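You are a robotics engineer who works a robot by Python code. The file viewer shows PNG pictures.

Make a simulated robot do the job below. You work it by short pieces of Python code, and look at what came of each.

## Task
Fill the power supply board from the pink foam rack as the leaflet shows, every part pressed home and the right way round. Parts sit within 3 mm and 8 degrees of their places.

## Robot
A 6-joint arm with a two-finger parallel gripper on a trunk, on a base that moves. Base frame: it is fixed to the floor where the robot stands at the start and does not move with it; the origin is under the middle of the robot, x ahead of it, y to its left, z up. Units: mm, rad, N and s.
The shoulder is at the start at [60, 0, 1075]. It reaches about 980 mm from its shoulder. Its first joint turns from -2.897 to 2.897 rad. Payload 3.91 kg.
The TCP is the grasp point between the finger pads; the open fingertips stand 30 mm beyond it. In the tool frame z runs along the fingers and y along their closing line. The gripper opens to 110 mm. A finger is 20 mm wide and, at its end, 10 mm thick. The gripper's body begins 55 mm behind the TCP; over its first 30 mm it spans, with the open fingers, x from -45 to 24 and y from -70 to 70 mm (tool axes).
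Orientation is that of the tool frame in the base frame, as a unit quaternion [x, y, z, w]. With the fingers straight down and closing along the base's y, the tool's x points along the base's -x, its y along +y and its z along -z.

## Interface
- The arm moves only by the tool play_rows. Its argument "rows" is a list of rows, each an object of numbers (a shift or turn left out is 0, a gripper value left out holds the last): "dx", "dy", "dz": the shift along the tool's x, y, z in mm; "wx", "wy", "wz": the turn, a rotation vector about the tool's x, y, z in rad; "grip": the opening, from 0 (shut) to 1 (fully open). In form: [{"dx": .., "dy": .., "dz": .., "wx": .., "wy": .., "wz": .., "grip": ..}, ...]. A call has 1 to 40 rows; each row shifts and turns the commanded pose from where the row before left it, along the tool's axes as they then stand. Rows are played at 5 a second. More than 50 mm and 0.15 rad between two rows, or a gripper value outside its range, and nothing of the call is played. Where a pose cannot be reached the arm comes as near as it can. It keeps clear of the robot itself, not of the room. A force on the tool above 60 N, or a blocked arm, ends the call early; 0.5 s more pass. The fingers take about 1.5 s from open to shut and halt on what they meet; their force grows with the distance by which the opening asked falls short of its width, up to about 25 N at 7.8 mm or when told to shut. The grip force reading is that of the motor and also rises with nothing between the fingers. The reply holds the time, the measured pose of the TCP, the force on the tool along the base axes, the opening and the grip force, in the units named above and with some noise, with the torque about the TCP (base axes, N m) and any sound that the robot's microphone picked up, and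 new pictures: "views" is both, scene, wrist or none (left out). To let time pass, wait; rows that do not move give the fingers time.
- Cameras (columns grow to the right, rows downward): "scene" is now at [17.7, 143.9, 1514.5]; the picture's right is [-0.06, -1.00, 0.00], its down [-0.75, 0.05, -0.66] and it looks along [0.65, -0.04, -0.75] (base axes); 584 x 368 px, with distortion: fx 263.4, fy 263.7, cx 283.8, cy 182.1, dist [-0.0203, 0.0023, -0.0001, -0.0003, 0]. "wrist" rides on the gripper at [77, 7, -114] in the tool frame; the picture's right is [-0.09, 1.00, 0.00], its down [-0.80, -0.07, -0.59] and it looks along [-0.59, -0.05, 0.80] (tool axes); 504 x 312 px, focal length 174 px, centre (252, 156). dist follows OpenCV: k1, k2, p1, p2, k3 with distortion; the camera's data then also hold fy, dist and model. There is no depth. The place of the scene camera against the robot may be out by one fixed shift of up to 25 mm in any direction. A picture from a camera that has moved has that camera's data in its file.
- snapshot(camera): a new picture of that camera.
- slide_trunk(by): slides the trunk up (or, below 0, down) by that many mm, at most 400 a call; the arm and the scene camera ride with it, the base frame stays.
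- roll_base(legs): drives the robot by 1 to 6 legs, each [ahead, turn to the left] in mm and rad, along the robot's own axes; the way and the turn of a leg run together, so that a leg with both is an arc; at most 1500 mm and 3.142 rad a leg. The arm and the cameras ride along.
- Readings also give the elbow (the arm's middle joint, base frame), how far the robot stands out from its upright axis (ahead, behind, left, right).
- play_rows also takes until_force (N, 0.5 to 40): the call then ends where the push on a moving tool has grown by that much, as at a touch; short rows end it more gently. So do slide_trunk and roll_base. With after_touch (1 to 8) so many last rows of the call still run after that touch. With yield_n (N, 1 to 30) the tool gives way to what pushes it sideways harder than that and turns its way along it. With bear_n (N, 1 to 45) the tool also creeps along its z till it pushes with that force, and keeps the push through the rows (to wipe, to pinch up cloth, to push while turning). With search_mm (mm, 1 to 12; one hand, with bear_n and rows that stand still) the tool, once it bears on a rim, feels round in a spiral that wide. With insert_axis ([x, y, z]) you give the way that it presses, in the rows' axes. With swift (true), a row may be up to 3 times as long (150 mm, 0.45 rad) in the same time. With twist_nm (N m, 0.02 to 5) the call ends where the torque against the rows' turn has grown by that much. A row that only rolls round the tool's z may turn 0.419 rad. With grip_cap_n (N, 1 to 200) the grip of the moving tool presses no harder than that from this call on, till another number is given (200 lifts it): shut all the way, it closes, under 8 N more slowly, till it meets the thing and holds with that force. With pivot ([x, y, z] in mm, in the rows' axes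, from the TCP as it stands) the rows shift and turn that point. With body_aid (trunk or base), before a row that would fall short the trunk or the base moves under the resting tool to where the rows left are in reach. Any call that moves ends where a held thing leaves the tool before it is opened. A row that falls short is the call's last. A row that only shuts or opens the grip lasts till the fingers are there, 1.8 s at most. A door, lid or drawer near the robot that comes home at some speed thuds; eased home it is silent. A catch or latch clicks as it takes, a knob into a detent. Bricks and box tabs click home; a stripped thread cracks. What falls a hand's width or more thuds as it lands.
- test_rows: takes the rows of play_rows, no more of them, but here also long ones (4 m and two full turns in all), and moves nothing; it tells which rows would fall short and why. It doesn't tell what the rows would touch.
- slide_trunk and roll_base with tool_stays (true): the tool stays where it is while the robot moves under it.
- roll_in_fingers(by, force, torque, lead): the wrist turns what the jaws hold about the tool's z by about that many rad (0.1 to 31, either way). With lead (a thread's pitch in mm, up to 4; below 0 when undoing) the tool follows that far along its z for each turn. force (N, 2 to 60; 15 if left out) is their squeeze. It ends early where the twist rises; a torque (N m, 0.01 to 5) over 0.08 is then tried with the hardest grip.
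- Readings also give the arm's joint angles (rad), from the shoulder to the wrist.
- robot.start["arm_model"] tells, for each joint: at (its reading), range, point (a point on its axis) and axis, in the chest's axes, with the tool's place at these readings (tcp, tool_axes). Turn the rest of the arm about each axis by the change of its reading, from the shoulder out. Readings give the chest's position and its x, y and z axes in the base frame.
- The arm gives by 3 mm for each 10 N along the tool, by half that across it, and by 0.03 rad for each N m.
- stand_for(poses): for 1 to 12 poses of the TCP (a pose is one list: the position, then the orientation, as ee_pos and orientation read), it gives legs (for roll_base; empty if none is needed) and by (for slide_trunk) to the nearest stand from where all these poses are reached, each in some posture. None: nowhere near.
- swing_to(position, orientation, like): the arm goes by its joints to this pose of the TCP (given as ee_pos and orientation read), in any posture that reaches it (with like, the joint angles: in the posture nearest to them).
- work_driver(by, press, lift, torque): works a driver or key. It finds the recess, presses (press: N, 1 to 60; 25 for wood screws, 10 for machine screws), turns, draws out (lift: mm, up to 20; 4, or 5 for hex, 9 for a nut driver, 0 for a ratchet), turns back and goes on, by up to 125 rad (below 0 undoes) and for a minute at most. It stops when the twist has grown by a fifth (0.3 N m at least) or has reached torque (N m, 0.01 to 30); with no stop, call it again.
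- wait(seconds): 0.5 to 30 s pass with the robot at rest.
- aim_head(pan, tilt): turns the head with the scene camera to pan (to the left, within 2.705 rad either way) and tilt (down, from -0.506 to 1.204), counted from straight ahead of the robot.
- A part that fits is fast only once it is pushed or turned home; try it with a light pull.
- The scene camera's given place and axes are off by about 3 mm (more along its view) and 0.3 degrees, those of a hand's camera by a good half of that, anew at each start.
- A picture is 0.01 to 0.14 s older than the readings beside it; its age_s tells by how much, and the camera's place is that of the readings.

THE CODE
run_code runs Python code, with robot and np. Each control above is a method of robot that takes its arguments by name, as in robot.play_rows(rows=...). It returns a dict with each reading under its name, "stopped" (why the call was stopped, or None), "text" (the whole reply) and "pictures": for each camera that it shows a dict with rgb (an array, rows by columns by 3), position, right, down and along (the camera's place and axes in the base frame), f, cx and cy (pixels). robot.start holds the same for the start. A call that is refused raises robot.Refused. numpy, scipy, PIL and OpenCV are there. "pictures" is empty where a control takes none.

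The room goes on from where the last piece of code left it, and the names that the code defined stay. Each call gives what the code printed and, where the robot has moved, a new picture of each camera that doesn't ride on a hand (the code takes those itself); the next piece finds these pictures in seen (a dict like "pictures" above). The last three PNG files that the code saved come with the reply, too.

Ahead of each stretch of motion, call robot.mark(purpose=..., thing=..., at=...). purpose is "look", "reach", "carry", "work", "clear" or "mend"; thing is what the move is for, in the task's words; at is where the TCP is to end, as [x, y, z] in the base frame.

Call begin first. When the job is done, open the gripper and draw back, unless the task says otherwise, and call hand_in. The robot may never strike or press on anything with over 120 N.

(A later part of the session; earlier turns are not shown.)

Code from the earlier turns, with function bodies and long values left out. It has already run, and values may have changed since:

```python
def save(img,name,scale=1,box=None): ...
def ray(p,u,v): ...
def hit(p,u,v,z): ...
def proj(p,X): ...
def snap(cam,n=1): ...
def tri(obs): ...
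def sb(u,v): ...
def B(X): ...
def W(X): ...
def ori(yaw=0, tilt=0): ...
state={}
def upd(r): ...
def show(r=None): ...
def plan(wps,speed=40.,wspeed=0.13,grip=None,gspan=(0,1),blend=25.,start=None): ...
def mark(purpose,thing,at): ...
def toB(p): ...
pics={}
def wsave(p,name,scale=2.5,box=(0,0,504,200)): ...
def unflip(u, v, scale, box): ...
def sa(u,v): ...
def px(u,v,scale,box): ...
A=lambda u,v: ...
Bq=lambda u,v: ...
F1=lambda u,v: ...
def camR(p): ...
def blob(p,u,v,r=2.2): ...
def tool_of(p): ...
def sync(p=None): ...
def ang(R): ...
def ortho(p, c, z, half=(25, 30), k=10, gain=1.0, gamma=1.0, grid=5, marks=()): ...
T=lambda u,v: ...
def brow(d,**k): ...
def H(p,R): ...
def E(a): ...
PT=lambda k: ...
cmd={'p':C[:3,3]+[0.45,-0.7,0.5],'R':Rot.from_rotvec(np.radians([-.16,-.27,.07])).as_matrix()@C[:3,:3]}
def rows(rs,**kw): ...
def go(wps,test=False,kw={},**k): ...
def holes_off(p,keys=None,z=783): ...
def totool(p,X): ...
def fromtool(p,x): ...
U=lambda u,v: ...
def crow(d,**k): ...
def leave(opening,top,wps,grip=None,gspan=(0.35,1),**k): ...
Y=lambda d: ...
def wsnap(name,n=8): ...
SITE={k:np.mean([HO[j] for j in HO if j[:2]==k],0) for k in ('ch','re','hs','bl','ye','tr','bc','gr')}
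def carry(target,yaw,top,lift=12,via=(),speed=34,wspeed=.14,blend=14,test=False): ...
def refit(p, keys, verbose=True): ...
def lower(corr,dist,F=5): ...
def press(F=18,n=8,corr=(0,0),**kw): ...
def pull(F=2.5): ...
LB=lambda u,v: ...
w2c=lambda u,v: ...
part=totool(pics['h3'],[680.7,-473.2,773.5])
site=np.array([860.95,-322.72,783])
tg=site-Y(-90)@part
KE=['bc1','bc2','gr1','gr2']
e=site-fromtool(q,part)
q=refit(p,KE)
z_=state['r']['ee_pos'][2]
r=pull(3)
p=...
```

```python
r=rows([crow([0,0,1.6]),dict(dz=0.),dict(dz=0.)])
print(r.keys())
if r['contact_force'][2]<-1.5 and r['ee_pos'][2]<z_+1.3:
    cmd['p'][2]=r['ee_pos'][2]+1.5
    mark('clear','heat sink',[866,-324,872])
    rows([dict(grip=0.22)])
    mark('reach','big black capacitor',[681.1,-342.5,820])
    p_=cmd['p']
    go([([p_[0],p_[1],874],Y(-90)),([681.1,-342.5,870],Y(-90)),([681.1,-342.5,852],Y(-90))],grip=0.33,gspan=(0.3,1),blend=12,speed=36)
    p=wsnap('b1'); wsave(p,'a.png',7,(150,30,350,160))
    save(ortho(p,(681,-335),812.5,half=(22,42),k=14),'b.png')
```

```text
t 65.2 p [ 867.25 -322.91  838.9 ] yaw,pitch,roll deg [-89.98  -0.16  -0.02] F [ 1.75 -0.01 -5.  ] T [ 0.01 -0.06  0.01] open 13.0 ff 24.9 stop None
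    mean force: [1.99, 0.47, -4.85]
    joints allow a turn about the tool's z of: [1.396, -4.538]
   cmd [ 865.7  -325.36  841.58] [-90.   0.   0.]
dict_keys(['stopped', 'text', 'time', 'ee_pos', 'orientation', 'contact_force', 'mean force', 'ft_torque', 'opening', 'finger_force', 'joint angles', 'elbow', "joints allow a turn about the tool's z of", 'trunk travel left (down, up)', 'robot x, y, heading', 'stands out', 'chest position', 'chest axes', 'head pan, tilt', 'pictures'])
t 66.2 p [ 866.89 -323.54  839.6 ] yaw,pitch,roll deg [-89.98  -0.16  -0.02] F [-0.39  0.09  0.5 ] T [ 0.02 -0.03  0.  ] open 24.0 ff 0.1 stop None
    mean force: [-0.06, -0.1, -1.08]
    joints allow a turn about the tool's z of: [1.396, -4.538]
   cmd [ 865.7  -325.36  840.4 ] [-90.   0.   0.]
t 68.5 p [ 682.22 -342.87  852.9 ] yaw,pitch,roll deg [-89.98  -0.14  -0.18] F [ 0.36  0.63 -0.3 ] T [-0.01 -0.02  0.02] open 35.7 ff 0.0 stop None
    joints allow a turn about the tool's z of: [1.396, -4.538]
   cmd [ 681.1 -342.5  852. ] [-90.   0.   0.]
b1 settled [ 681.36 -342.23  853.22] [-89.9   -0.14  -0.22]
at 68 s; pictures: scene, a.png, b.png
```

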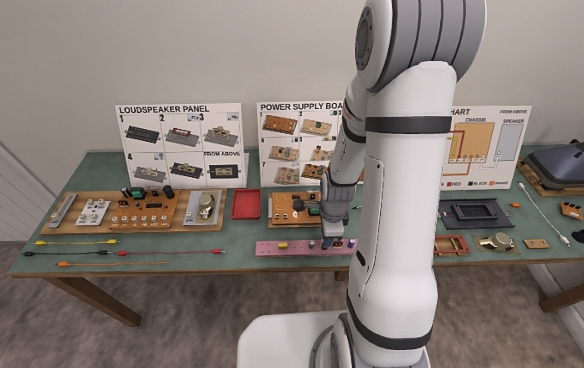

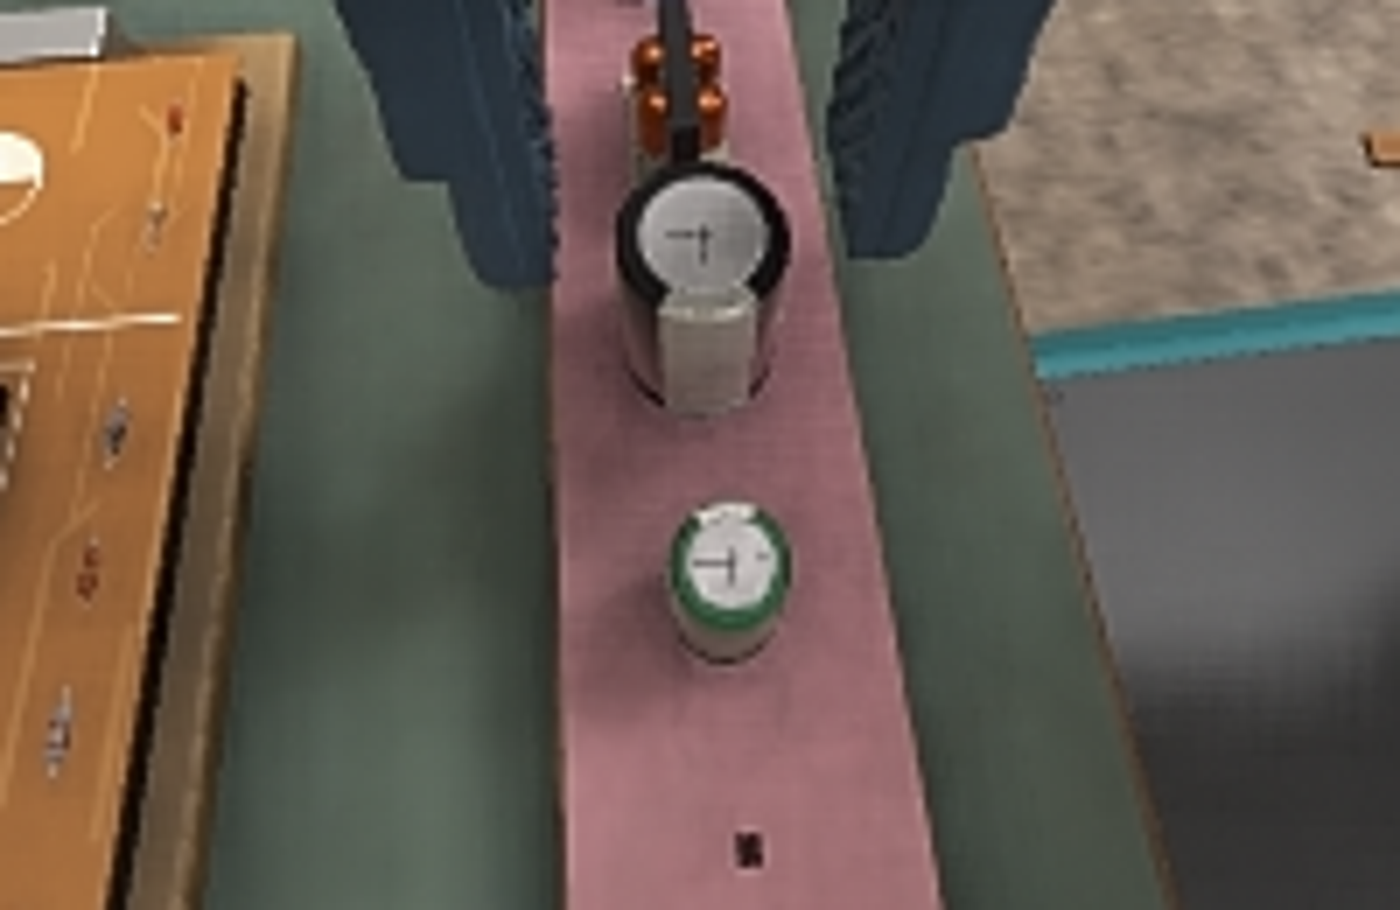

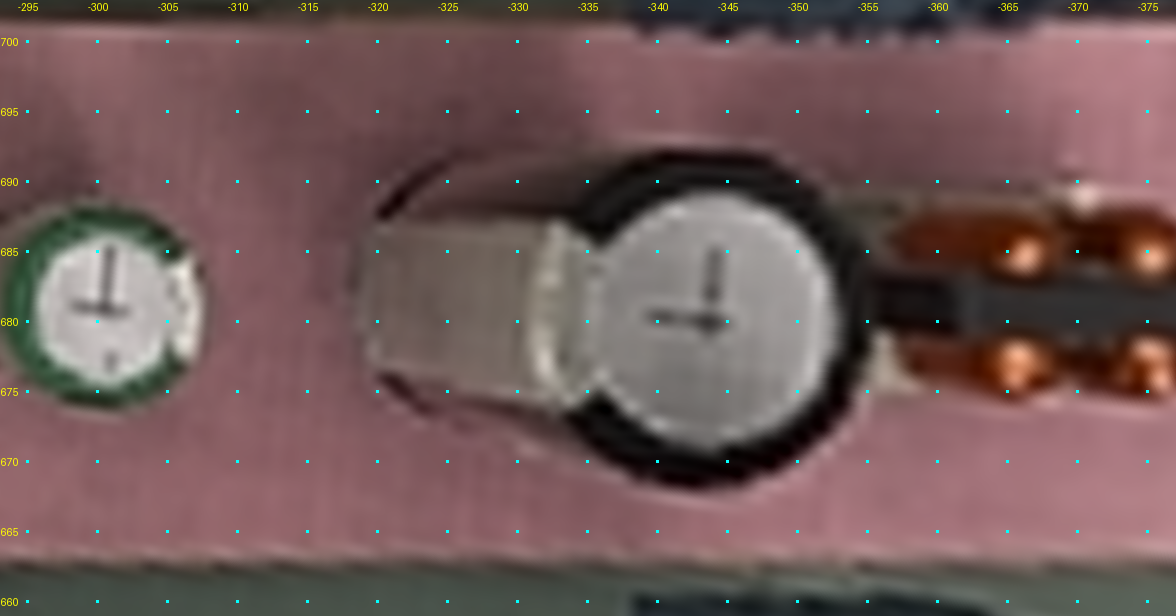

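```python
go([([680.2,-343.6,840],Y(-91.5)),([680.2,-343.6,819],Y(-91.5))],speed=14,blend=5)
p=wsnap('b2')
save(ortho(p,(681,-335),812.5,half=(22,42),k=14),'a.png')
if abs(state['p'][0]-680.4)<1.6:
    rows([dict(grip=0.0)])
    p=wsnap('b3'); save(ortho(p,(681,-335),812.5,half=(22,42),k=14),'b.png'); wsave(p,'c.png',7,(150,60,350,190))
```

```text
t 69.7 p [ 681.2  -343.66  819.7 ] yaw,pitch,roll deg [-91.21  -0.14  -0.18] F [-0.26 -0.25 -1.2 ] T [-0.03 -0.01  0.05] open 35.7 ff 0.0 stop None
    joints allow a turn about the tool's z of: [1.396, -4.712]
   cmd [ 680.2 -343.6  819. ] [-91.5   0.    0. ]
b2 settled [ 681.19 -342.54  819.  ] [-91.12  -0.2   -0.26]
t 70.5 p [ 681.03 -342.69  819.3 ] yaw,pitch,roll deg [-91.7   -0.22  -0.27] F [0.14 0.17 0.2 ] T [-0.03  0.01 -0.01] open 23.5 ff 25.2 stop None
    mean force: [-0.17, -0.1, 0.01]
    joints allow a turn about the tool's z of: [1.396, -4.712]
   cmd [ 680.2 -343.6  819. ] [-91.5   0.    0. ]
b3 settled [ 680.33 -341.74  820.32] [-91.61  -0.21  -0.34]
at 71 s; pictures: scene, a.png, b.png, c.png
```

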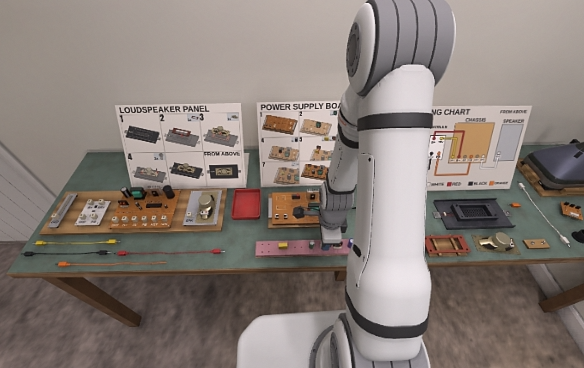

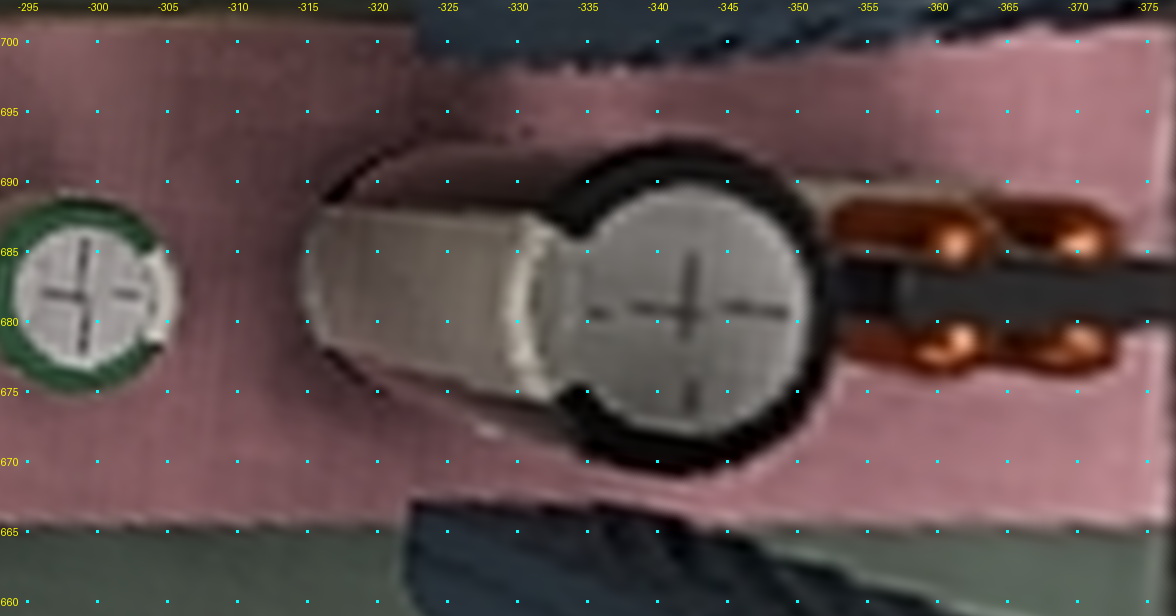

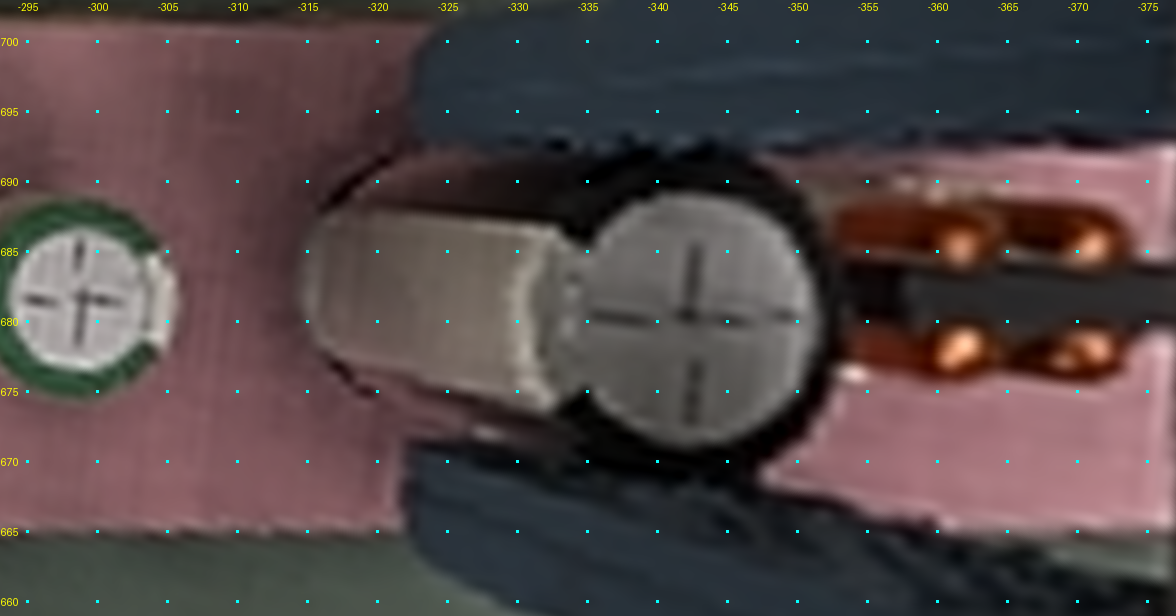

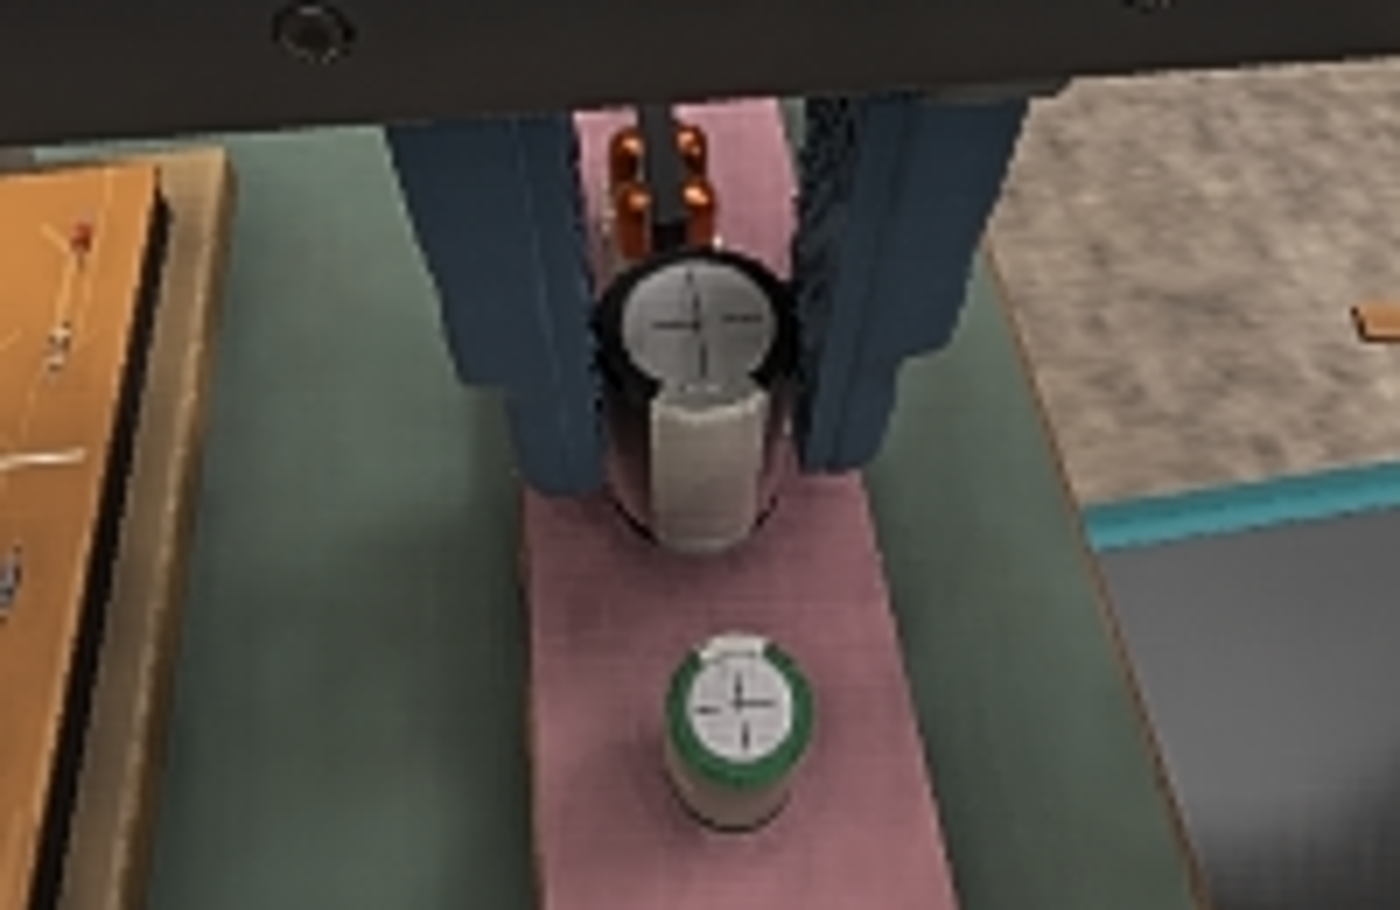

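```python
part=totool(pics['b3'],[680.4,-342.1,773.8]); print(part)
site=SITE['bc']
tg=site-Y(-90)@part; print(tg)
mark('carry','big black capacitor',tg)
carry(tg+[0,0,13],-90,870)
p=wsnap('b4'); wsave(p,'a.png',7,(150,30,350,160))
KE=['ch1','ch2','ch3','ch4','ye1','ye2']
q=refit(p,KE);e=site-fromtool(q,part);print('error',e)
```

```text
[-0.19  0.35 46.52]
[ 795.22 -265.96  829.52]
t 73.3 p [ 796.44 -265.65  843.  ] yaw,pitch,roll deg [-90.07   0.07   0.09] F [ 0.78 -0.19 -0.9 ] T [ 0.01  0.04 -0.04] open 23.5 ff 25.4 stop None
    joints allow a turn about the tool's z of: [1.222, -4.712]
   cmd [ 795.22 -265.96  842.52] [-90.   0.   0.]
b4 settled [ 796.26 -265.16  842.85] [-90.09  -0.05   0.14]
refit [-0.57  0.05  0.2   0.01 -0.01 -0.14] res {'ch1': 0.03, 'ch2': 0.19, 'ch3': 0.2, 'ch4': 0.15, 'ye1': 0.21, 'ye2': 0.01}
error [ -0.58  -0.82 -13.53]
at 73 s; pictures: scene, a.png
```

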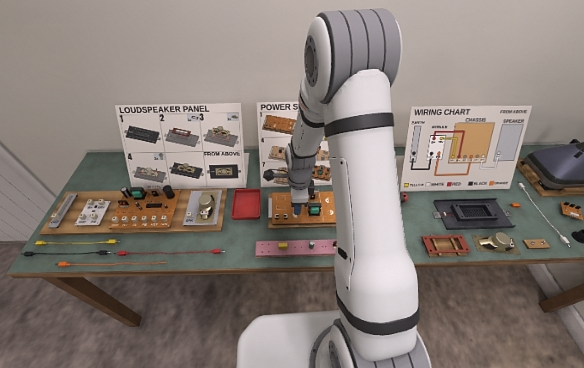

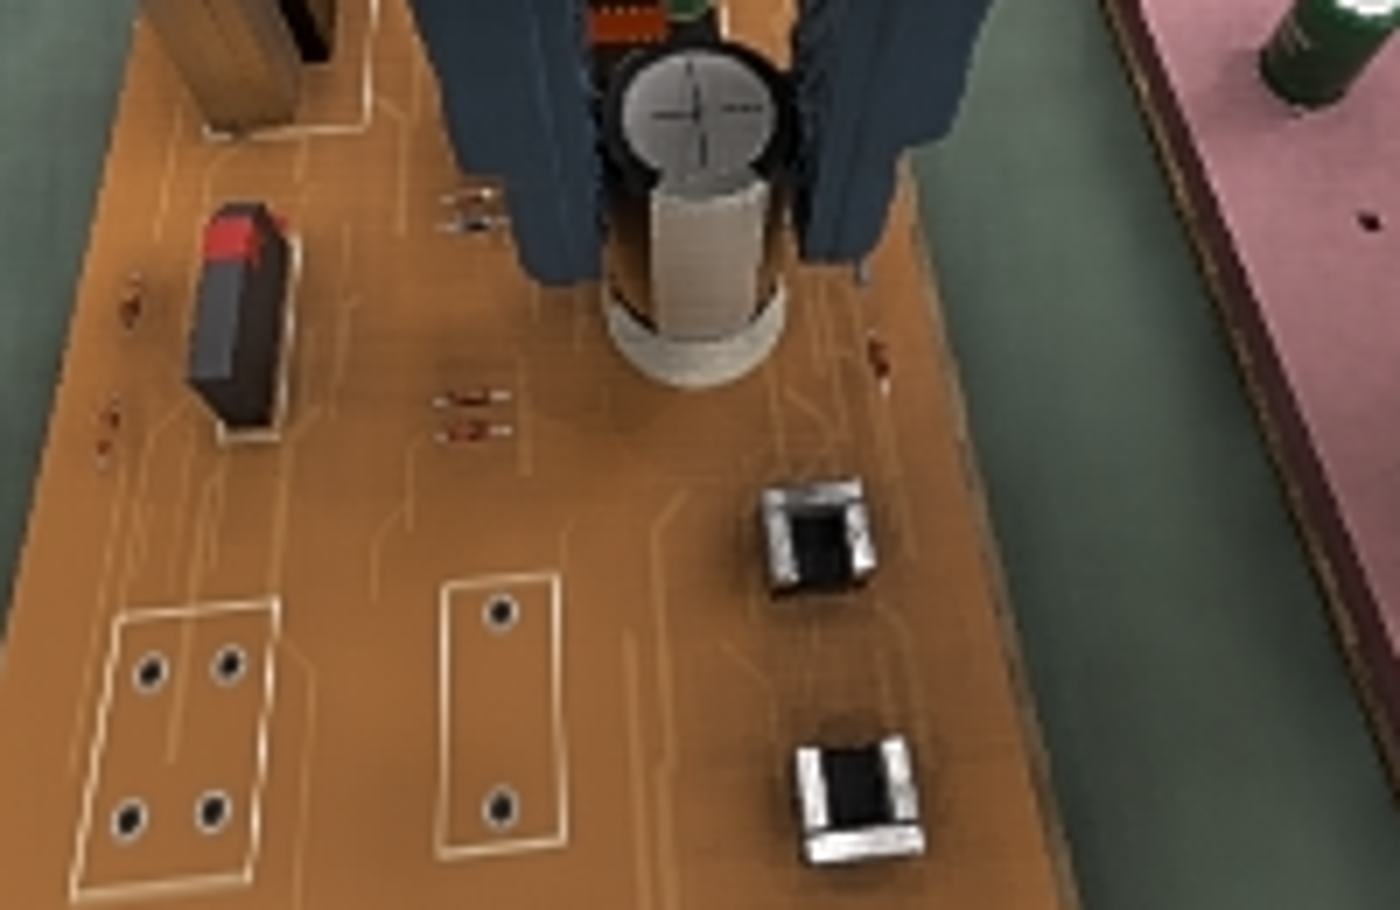

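```python
def seat(name,e,tol=1.0,F=18):
    lower(e[:2],-e[2]+1.5)
    p=wsnap(name+'5'); q=refit(p,KE); e2=site-fromtool(q,part); print('error at touch',e2)
    if np.hypot(*e2[:2])<tol:
        cmd['p'][2]+=0.7
        press(F,corr=e2[:2]*.7)
        p=wsnap(name+'6'); q=refit(p,KE); print('error pressed',site-fromtool(q,part))
    wsave(p,'a.png',7,(150,30,350,160))
mark('work','big black capacitor',tg)
seat('b',e)
```

```text
t 75.2 p [ 795.5  -266.14  833.5 ] yaw,pitch,roll deg [-90.23   0.07   0.09] F [-0.33 -0.54  1.  ] T [ 0.01  0.01 -0.07] open 23.5 ff 24.2 stop stopped in row 7: the force on the tool changed by as much as was asked; the commanded pose now lies on the row's line, as far along as the tool got
    joints allow a turn about the tool's z of: [1.222, -4.712]
    stopped in row 7: the force on the tool changed by as much as was asked; the commanded pose now lies on the row's line, as far along as the tool got
   cmd [ 794.65 -266.77  827.49] [-90.   0.   0.]
b5 settled [ 796.35 -266.51  835.  ] [-90.32  -0.     0.05]
refit [-0.98 -0.15 -0.06 -0.01  0.02 -0.11] res {'ch1': 0.11, 'ch2': 0.13, 'ch3': 0.09, 'ch4': 0.13, 'ye1': 0.21, 'ye2': 0.01}
error at touch [-0.17  0.72 -5.42]
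t 77.0 p [ 795.96 -266.77  830.  ] yaw,pitch,roll deg [-90.23  -0.09   0.07] F [-1.91 -0.67 18.5 ] T [-0.09  0.17 -0.15] open 23.5 ff 25.1 stop None
    mean force: [-0.96, -0.53, 12.81]
    joints allow a turn about the tool's z of: [1.222, -4.712]
    heard: snap
   cmd [ 794.53 -266.27  834.2 ] [-90.   0.   0.]
b6 settled [ 793.91 -265.89  829.43] [-90.32  -0.11   0.12]
refit [ 1.4   0.01  0.01 -0.   -0.01 -0.17] res {'ch1': 0.15, 'ch2': 0.12, 'ch3': 0.13, 'ch4': 0.13, 'ye1': 0.2, 'ye2': 0.03}
error pressed [-0.19  0.02  0.09]
at 77 s; pictures: scene, a.png
```

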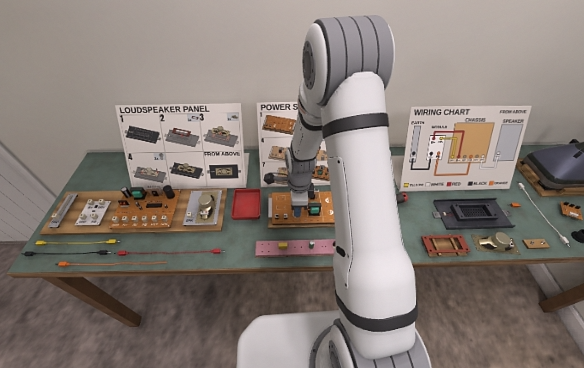

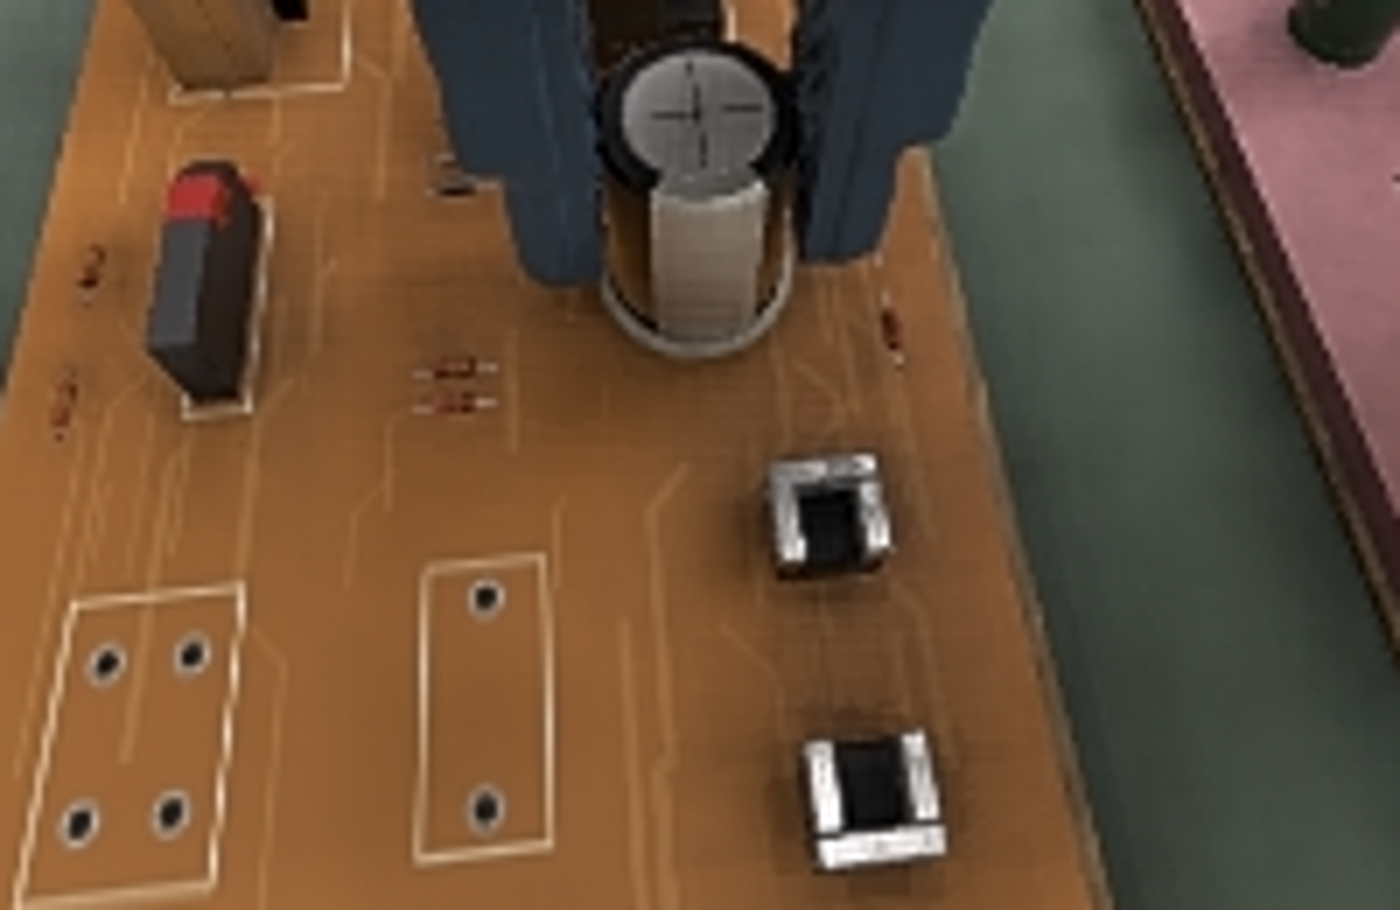

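```python
def check_and_go(thing,opening,top,nxt,at,hover,yaw,grip,name,via=(),F=4):
    z_=state['r']['ee_pos'][2]
    r=pull(F)
    if not(r['mean force'][2]<-1 and r['ee_pos'][2]<z_+1.3): print('NOT CHECKED'); return None
    cmd['p'][2]=r['ee_pos'][2]-r['mean force'][2]/2.6
    return depart(thing,opening,top,nxt,at,hover,yaw,grip,name,via)
def depart(thing,opening,top,nxt,at,hover,yaw,grip,name,via=()):
    p_=cmd['p'].copy()
    mark('clear',thing,[p_[0],p_[1],top])
    rows([dict(grip=opening/110)])
    mark('reach',nxt,at)
    go([([p_[0],p_[1],top],cmd['R'])]+list(via)+[([at[0],at[1],max(hover+16,top-8)],Y(yaw)),([at[0],at[1],hover],Y(yaw))],grip=grip/110,gspan=(0.3,1),blend=12,speed=36,wspeed=.14)
    p=wsnap(name); wsave(p,'a.png',7,(150,30,350,160)); return p
p=check_and_go('big black capacitor',34,870,'yellow capacitor',[681.0,-215.5,808],832,-90,23,'y1')
if p: save(ortho(p,(681,-212),791.3,half=(20,35),k=14),'b.png')
```

```text
t 78.1 p [ 795.89 -266.65  830.1 ] yaw,pitch,roll deg [-90.07  -0.11   0.23] F [ 1.71 -1.03 -5.  ] T [-0.04 -0.08 -0.17] open 23.5 ff 25.4 stop None
    mean force: [2.75, 0.03, -4.73]
    joints allow a turn about the tool's z of: [1.222, -4.712]
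   cmd [ 794.53 -266.27  831.57] [-90.   0.   0.]
rise 0.10000000000002274
t 79.3 p [ 795.27 -265.78  829.4 ] yaw,pitch,roll deg [-90.23  -0.11   0.23] F [ 0.03 -0.32 -0.5 ] T [0.01 0.01 0.03] open 33.4 ff 0.0 stop None
    mean force: [0.3, 0.28, -0.91]
    joints allow a turn about the tool's z of: [1.222, -4.712]
   cmd [ 794.53 -266.27  831.92] [-90.   0.   0.]
t 81.3 p [ 682.79 -213.35  830.2 ] yaw,pitch,roll deg [-89.98  -0.21  -0.27] F [-0.44  0.31  0.6 ] T [ 0.02 -0.01  0.  ] open 22.7 ff 0.0 stop None
    joints allow a turn about the tool's z of: [1.047, -4.887]
   cmd [ 681.  -215.5  832. ] [-90.   0.   0.]
y1 settled [ 682.94 -213.2   830.49] [-89.95  -0.18  -0.35]
at 81 s; pictures: scene, a.png, b.png
```

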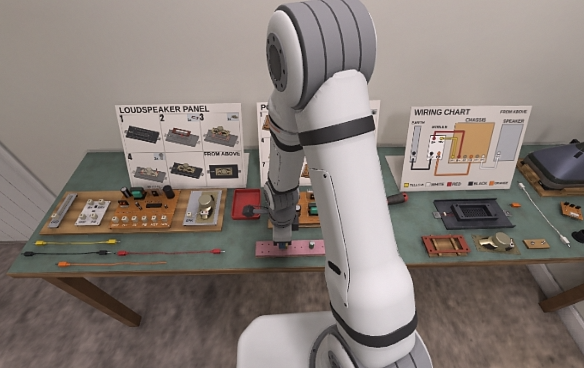

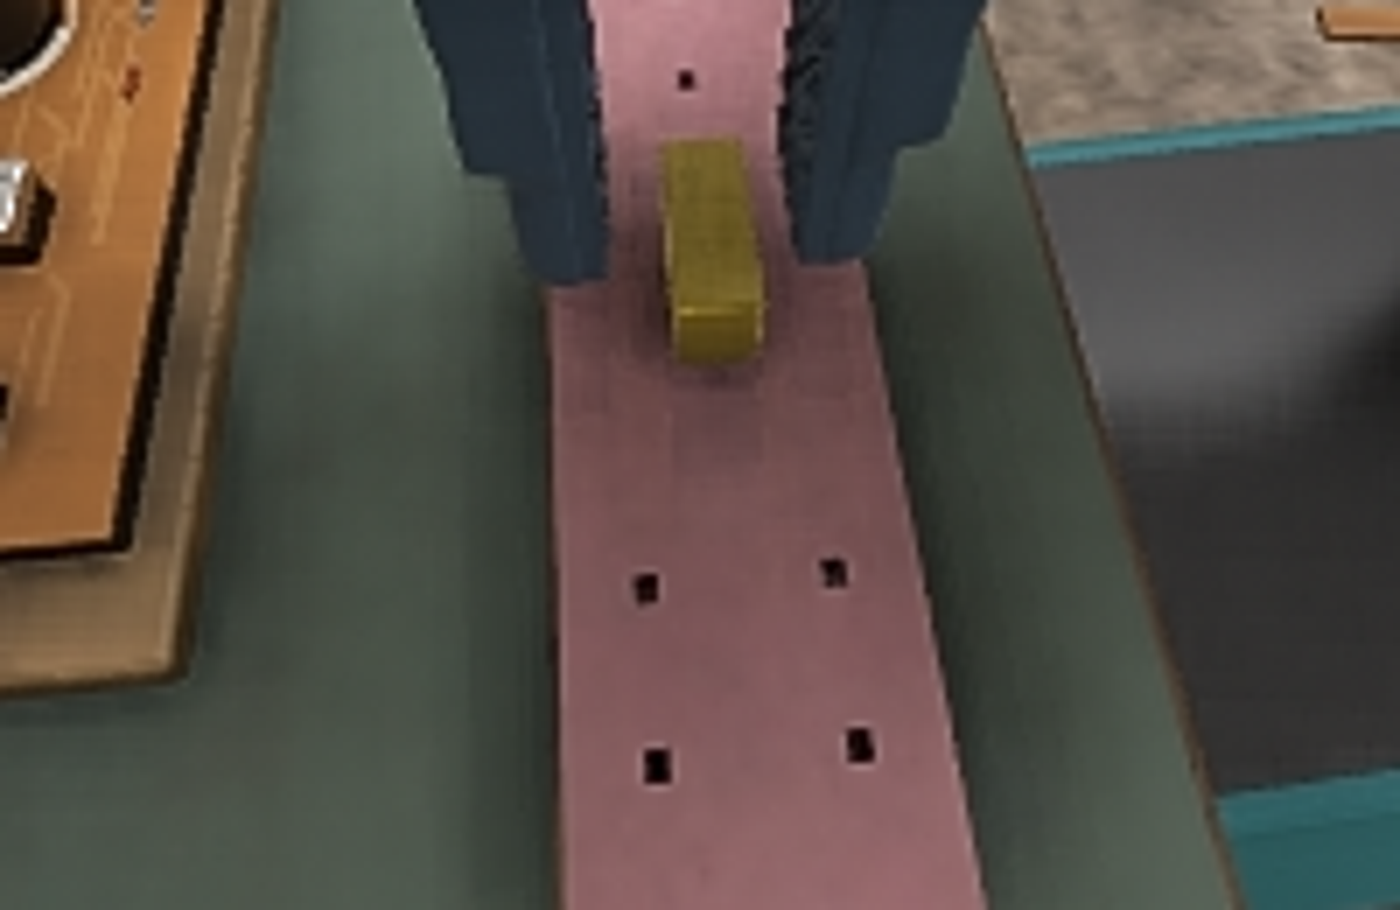

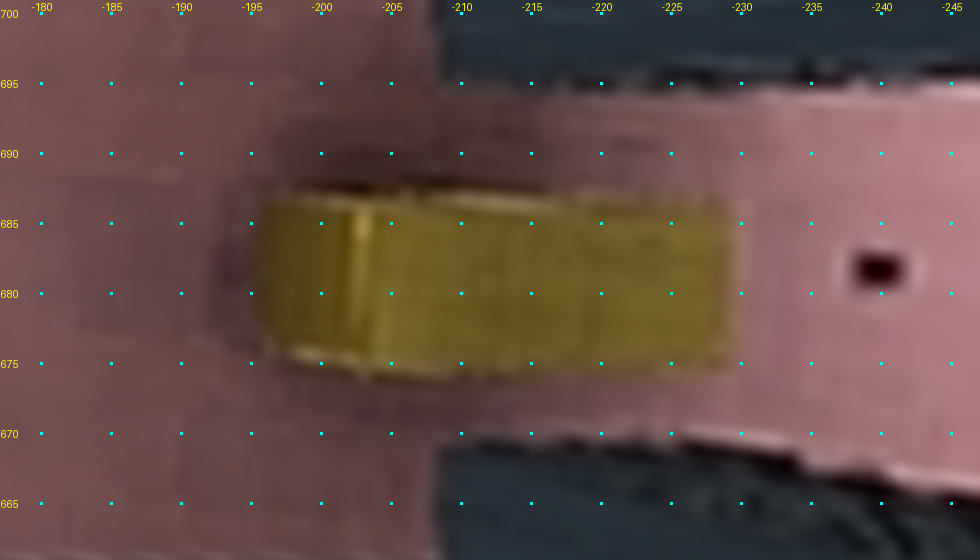

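```python
go([([679.8,-216.9,822],Y(-90)),([679.8,-216.9,808.5],Y(-90))],speed=12,blend=5)
p=wsnap('y2')
save(ortho(p,(681,-212),791.3,half=(20,35),k=14),'a.png')
if abs(state['p'][0]-680.7)<1.7:
    rows([dict(grip=0.0)])
    p=wsnap('y3'); save(ortho(p,(681,-212),791.3,half=(20,35),k=14,gamma=.7),'b.png'); wsave(p,'c.png',7,(150,60,350,190))
```

```text
t 82.4 p [ 681.77 -215.88  807.3 ] yaw,pitch,roll deg [-89.98  -0.21  -0.27] F [-0.48 -0.3  -0.6 ] T [ 0.03  0.03 -0.01] open 22.7 ff 0.1 stop None
    joints allow a turn about the tool's z of: [1.047, -4.887]
   cmd [ 679.8 -216.9  808.5] [-90.   0.   0.]
y2 settled [ 681.2  -216.63  807.16] [-90.07  -0.17  -0.21]
t 83.2 p [ 682.01 -215.73  807.1 ] yaw,pitch,roll deg [-89.98  -0.21  -0.27] F [0.53 0.08 0.2 ] T [-0.01  0.01  0.06] open 11.0 ff 24.8 stop None
    mean force: [-0.05, -0.06, -0.1]
    joints allow a turn about the tool's z of: [1.047, -4.887]
   cmd [ 679.8 -216.9  808.5] [-90.   0.   0.]
y3 settled [ 681.42 -216.58  806.96] [-90.07  -0.17  -0.21]
at 83 s; pictures: scene, a.png, b.png, c.png
```

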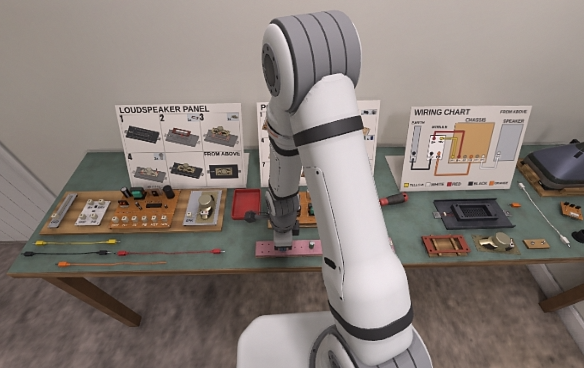

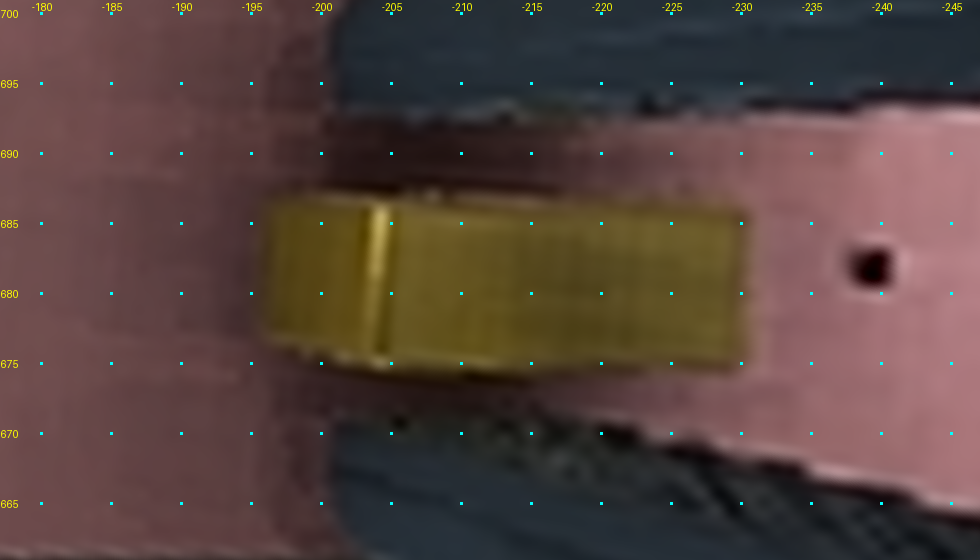

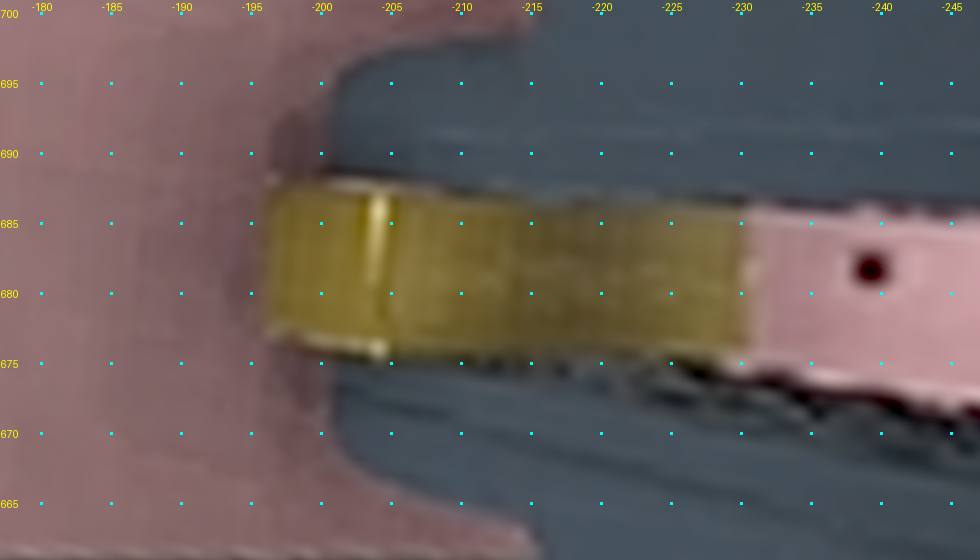

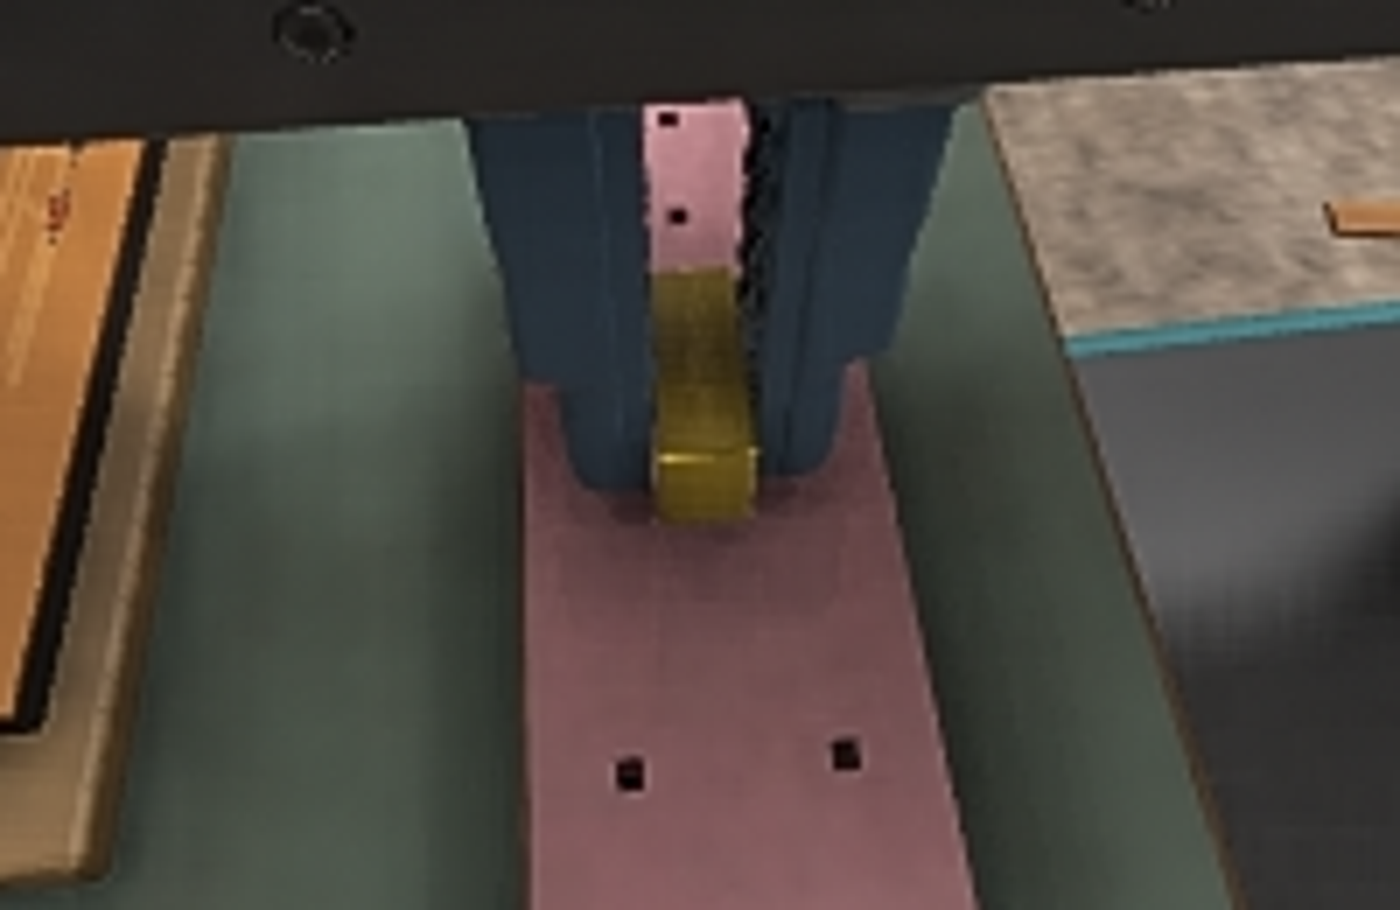

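```python
part=totool(pics['y3'],[681.5,-217.0,773.5]); print(part)
site=SITE['ye']
tg=site-Y(-90)@part; print(tg)
mark('carry','yellow capacitor',tg)
carry(tg+[-.6,-.6,13],-90,850)
p=wsnap('y4'); wsave(p,'a.png',7,(150,30,350,160))
KE=['ch1','ch2','ch3','ch4']
q=refit(p,KE);e=site-fromtool(q,part);print('error',e)
```

```text
[-0.32  0.2  33.46]
[ 825.14 -213.18  816.46]
t 85.8 p [ 824.08 -213.76  827.6 ] yaw,pitch,roll deg [-90.07   0.     0.  ] F [ 0.88 -1.03 -1.  ] T [ 0.01  0.05 -0.03] open 10.9 ff 25.0 stop None
    joints allow a turn about the tool's z of: [1.047, -4.712]
   cmd [ 824.54 -213.78  829.46] [-90.   0.   0.]
y4 settled [ 824.15 -215.3   827.21] [-89.95  -0.22  -0.09]
refit [ 0.36  0.55  0.   -0.   -0.   -0.01] res {'ch1': 0.05, 'ch2': 0.12, 'ch3': 0.15, 'ch4': 0.1}
error [  0.68   1.7  -10.75]
at 86 s; pictures: scene, a.png
```

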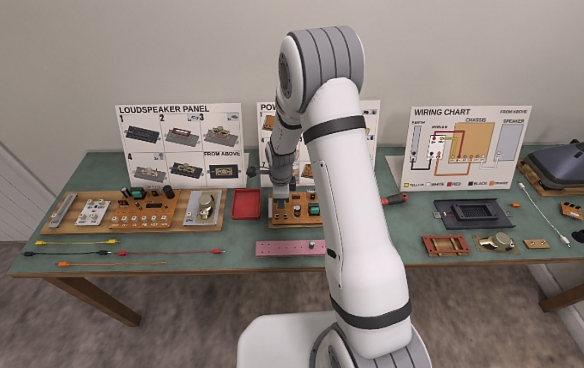

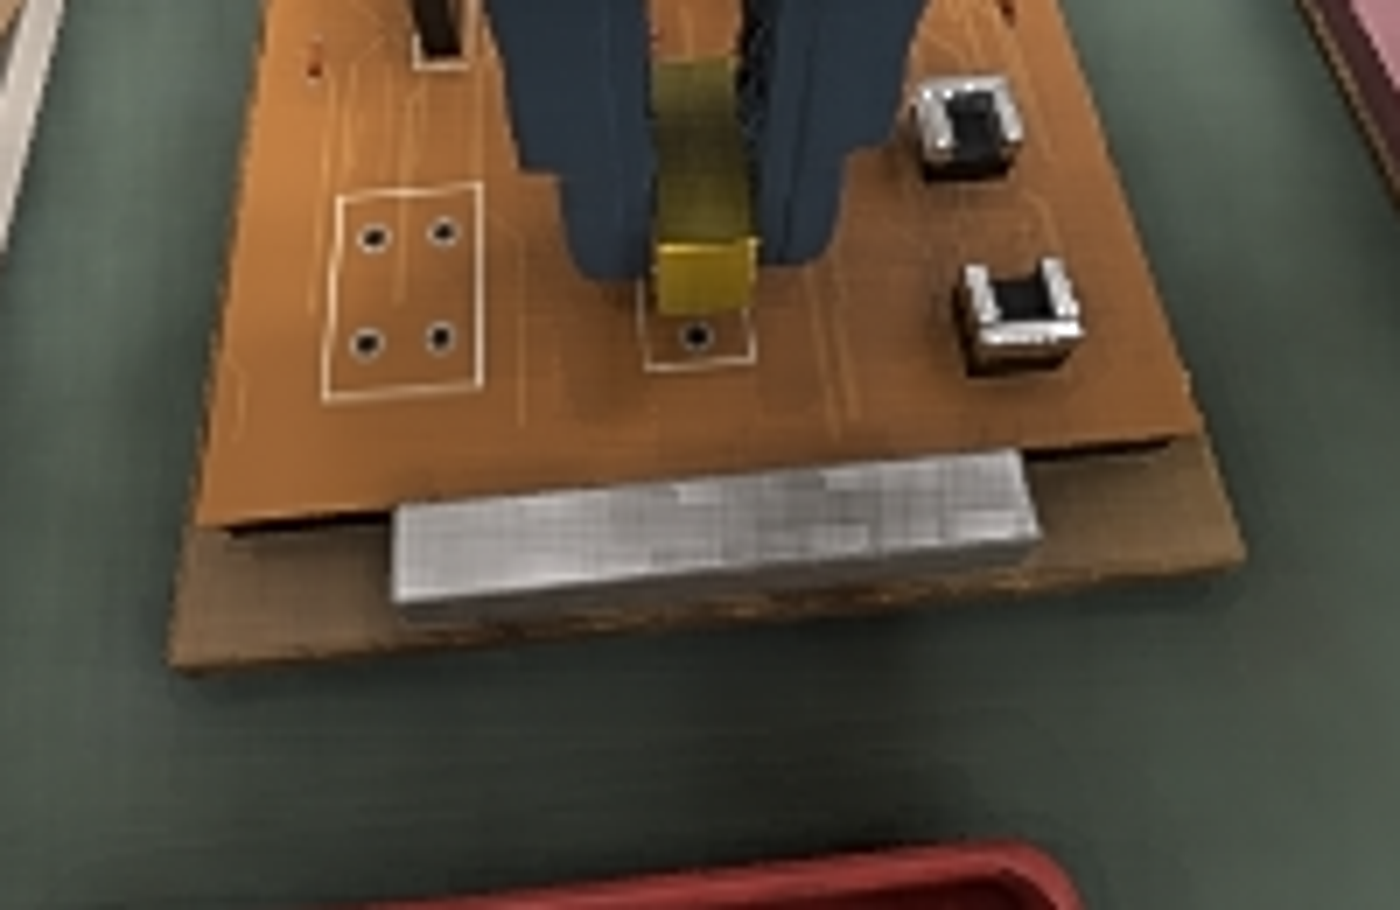

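```python
KE=['ch1','ch2','ch3','ch4','ye1']
q=refit(p,KE);e=site-fromtool(q,part);print('error',e)
KE=['ch1','ch2','ch3','ch4']
mark('work','yellow capacitor',tg)
seat('y',e*[.85,.85,1])
```

```text
refit [ 0.28  0.77  0.14 -0.01 -0.05 -0.1 ] res {'ch1': 0.05, 'ch2': 0.14, 'ch3': 0.1, 'ch4': 0.17, 'ye1': 0.39}
error [  0.74   1.48 -10.89]
t 87.5 p [ 826.12 -211.26  820.9 ] yaw,pitch,roll deg [-89.98   0.     0.  ] F [-1.27 -1.44 -0.8 ] T [-0.04  0.09 -0.01] open 10.9 ff 25.2 stop stopped in row 6: the force on the tool changed by as much as was asked; the commanded pose now lies on the row's line, as far along as the tool got
    joints allow a turn about the tool's z of: [1.047, -4.712]
    stopped in row 6: the force on the tool changed by as much as was asked; the commanded pose now lies on the row's line, as far along as the tool got
   cmd [ 825.17 -212.52  817.07] [-90.   0.   0.]
y5 settled [ 826.49 -212.49  821.5 ] [-89.93  -0.14  -0.08]
refit [-1.22 -0.81 -0.05 -0.01  0.02 -0.02] res {'ch1': 0.09, 'ch2': 0.13, 'ch3': 0.15, 'ch4': 0.08}
error at touch [-0.06  0.21 -4.98]
t 89.3 p [ 825.3  -212.51  815.9 ] yaw,pitch,roll deg [-89.98  -0.02   0.16] F [-1.83 -1.21 18.3 ] T [-0.05  0.13 -0.01] open 10.9 ff 25.0 stop None
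    mean force: [-1.95, -1.93, 14.75]
    joints allow a turn about the tool's z of: [1.047, -4.712]
    heard: snap
   cmd [ 825.13 -212.37  821.6 ] [-90.   0.   0.]
y6 settled [ 826.36 -212.55  818.23] [-90.01  -0.1    0.03]
refit [-1.32 -0.3  -0.2  -0.    0.03 -0.  ] res {'ch1': 0.13, 'ch2': 0.21, 'ch3': 0.13, 'ch4': 0.17}
error pressed [ 0.1  -0.28 -1.57]
at 89 s; pictures: scene, a.png
```

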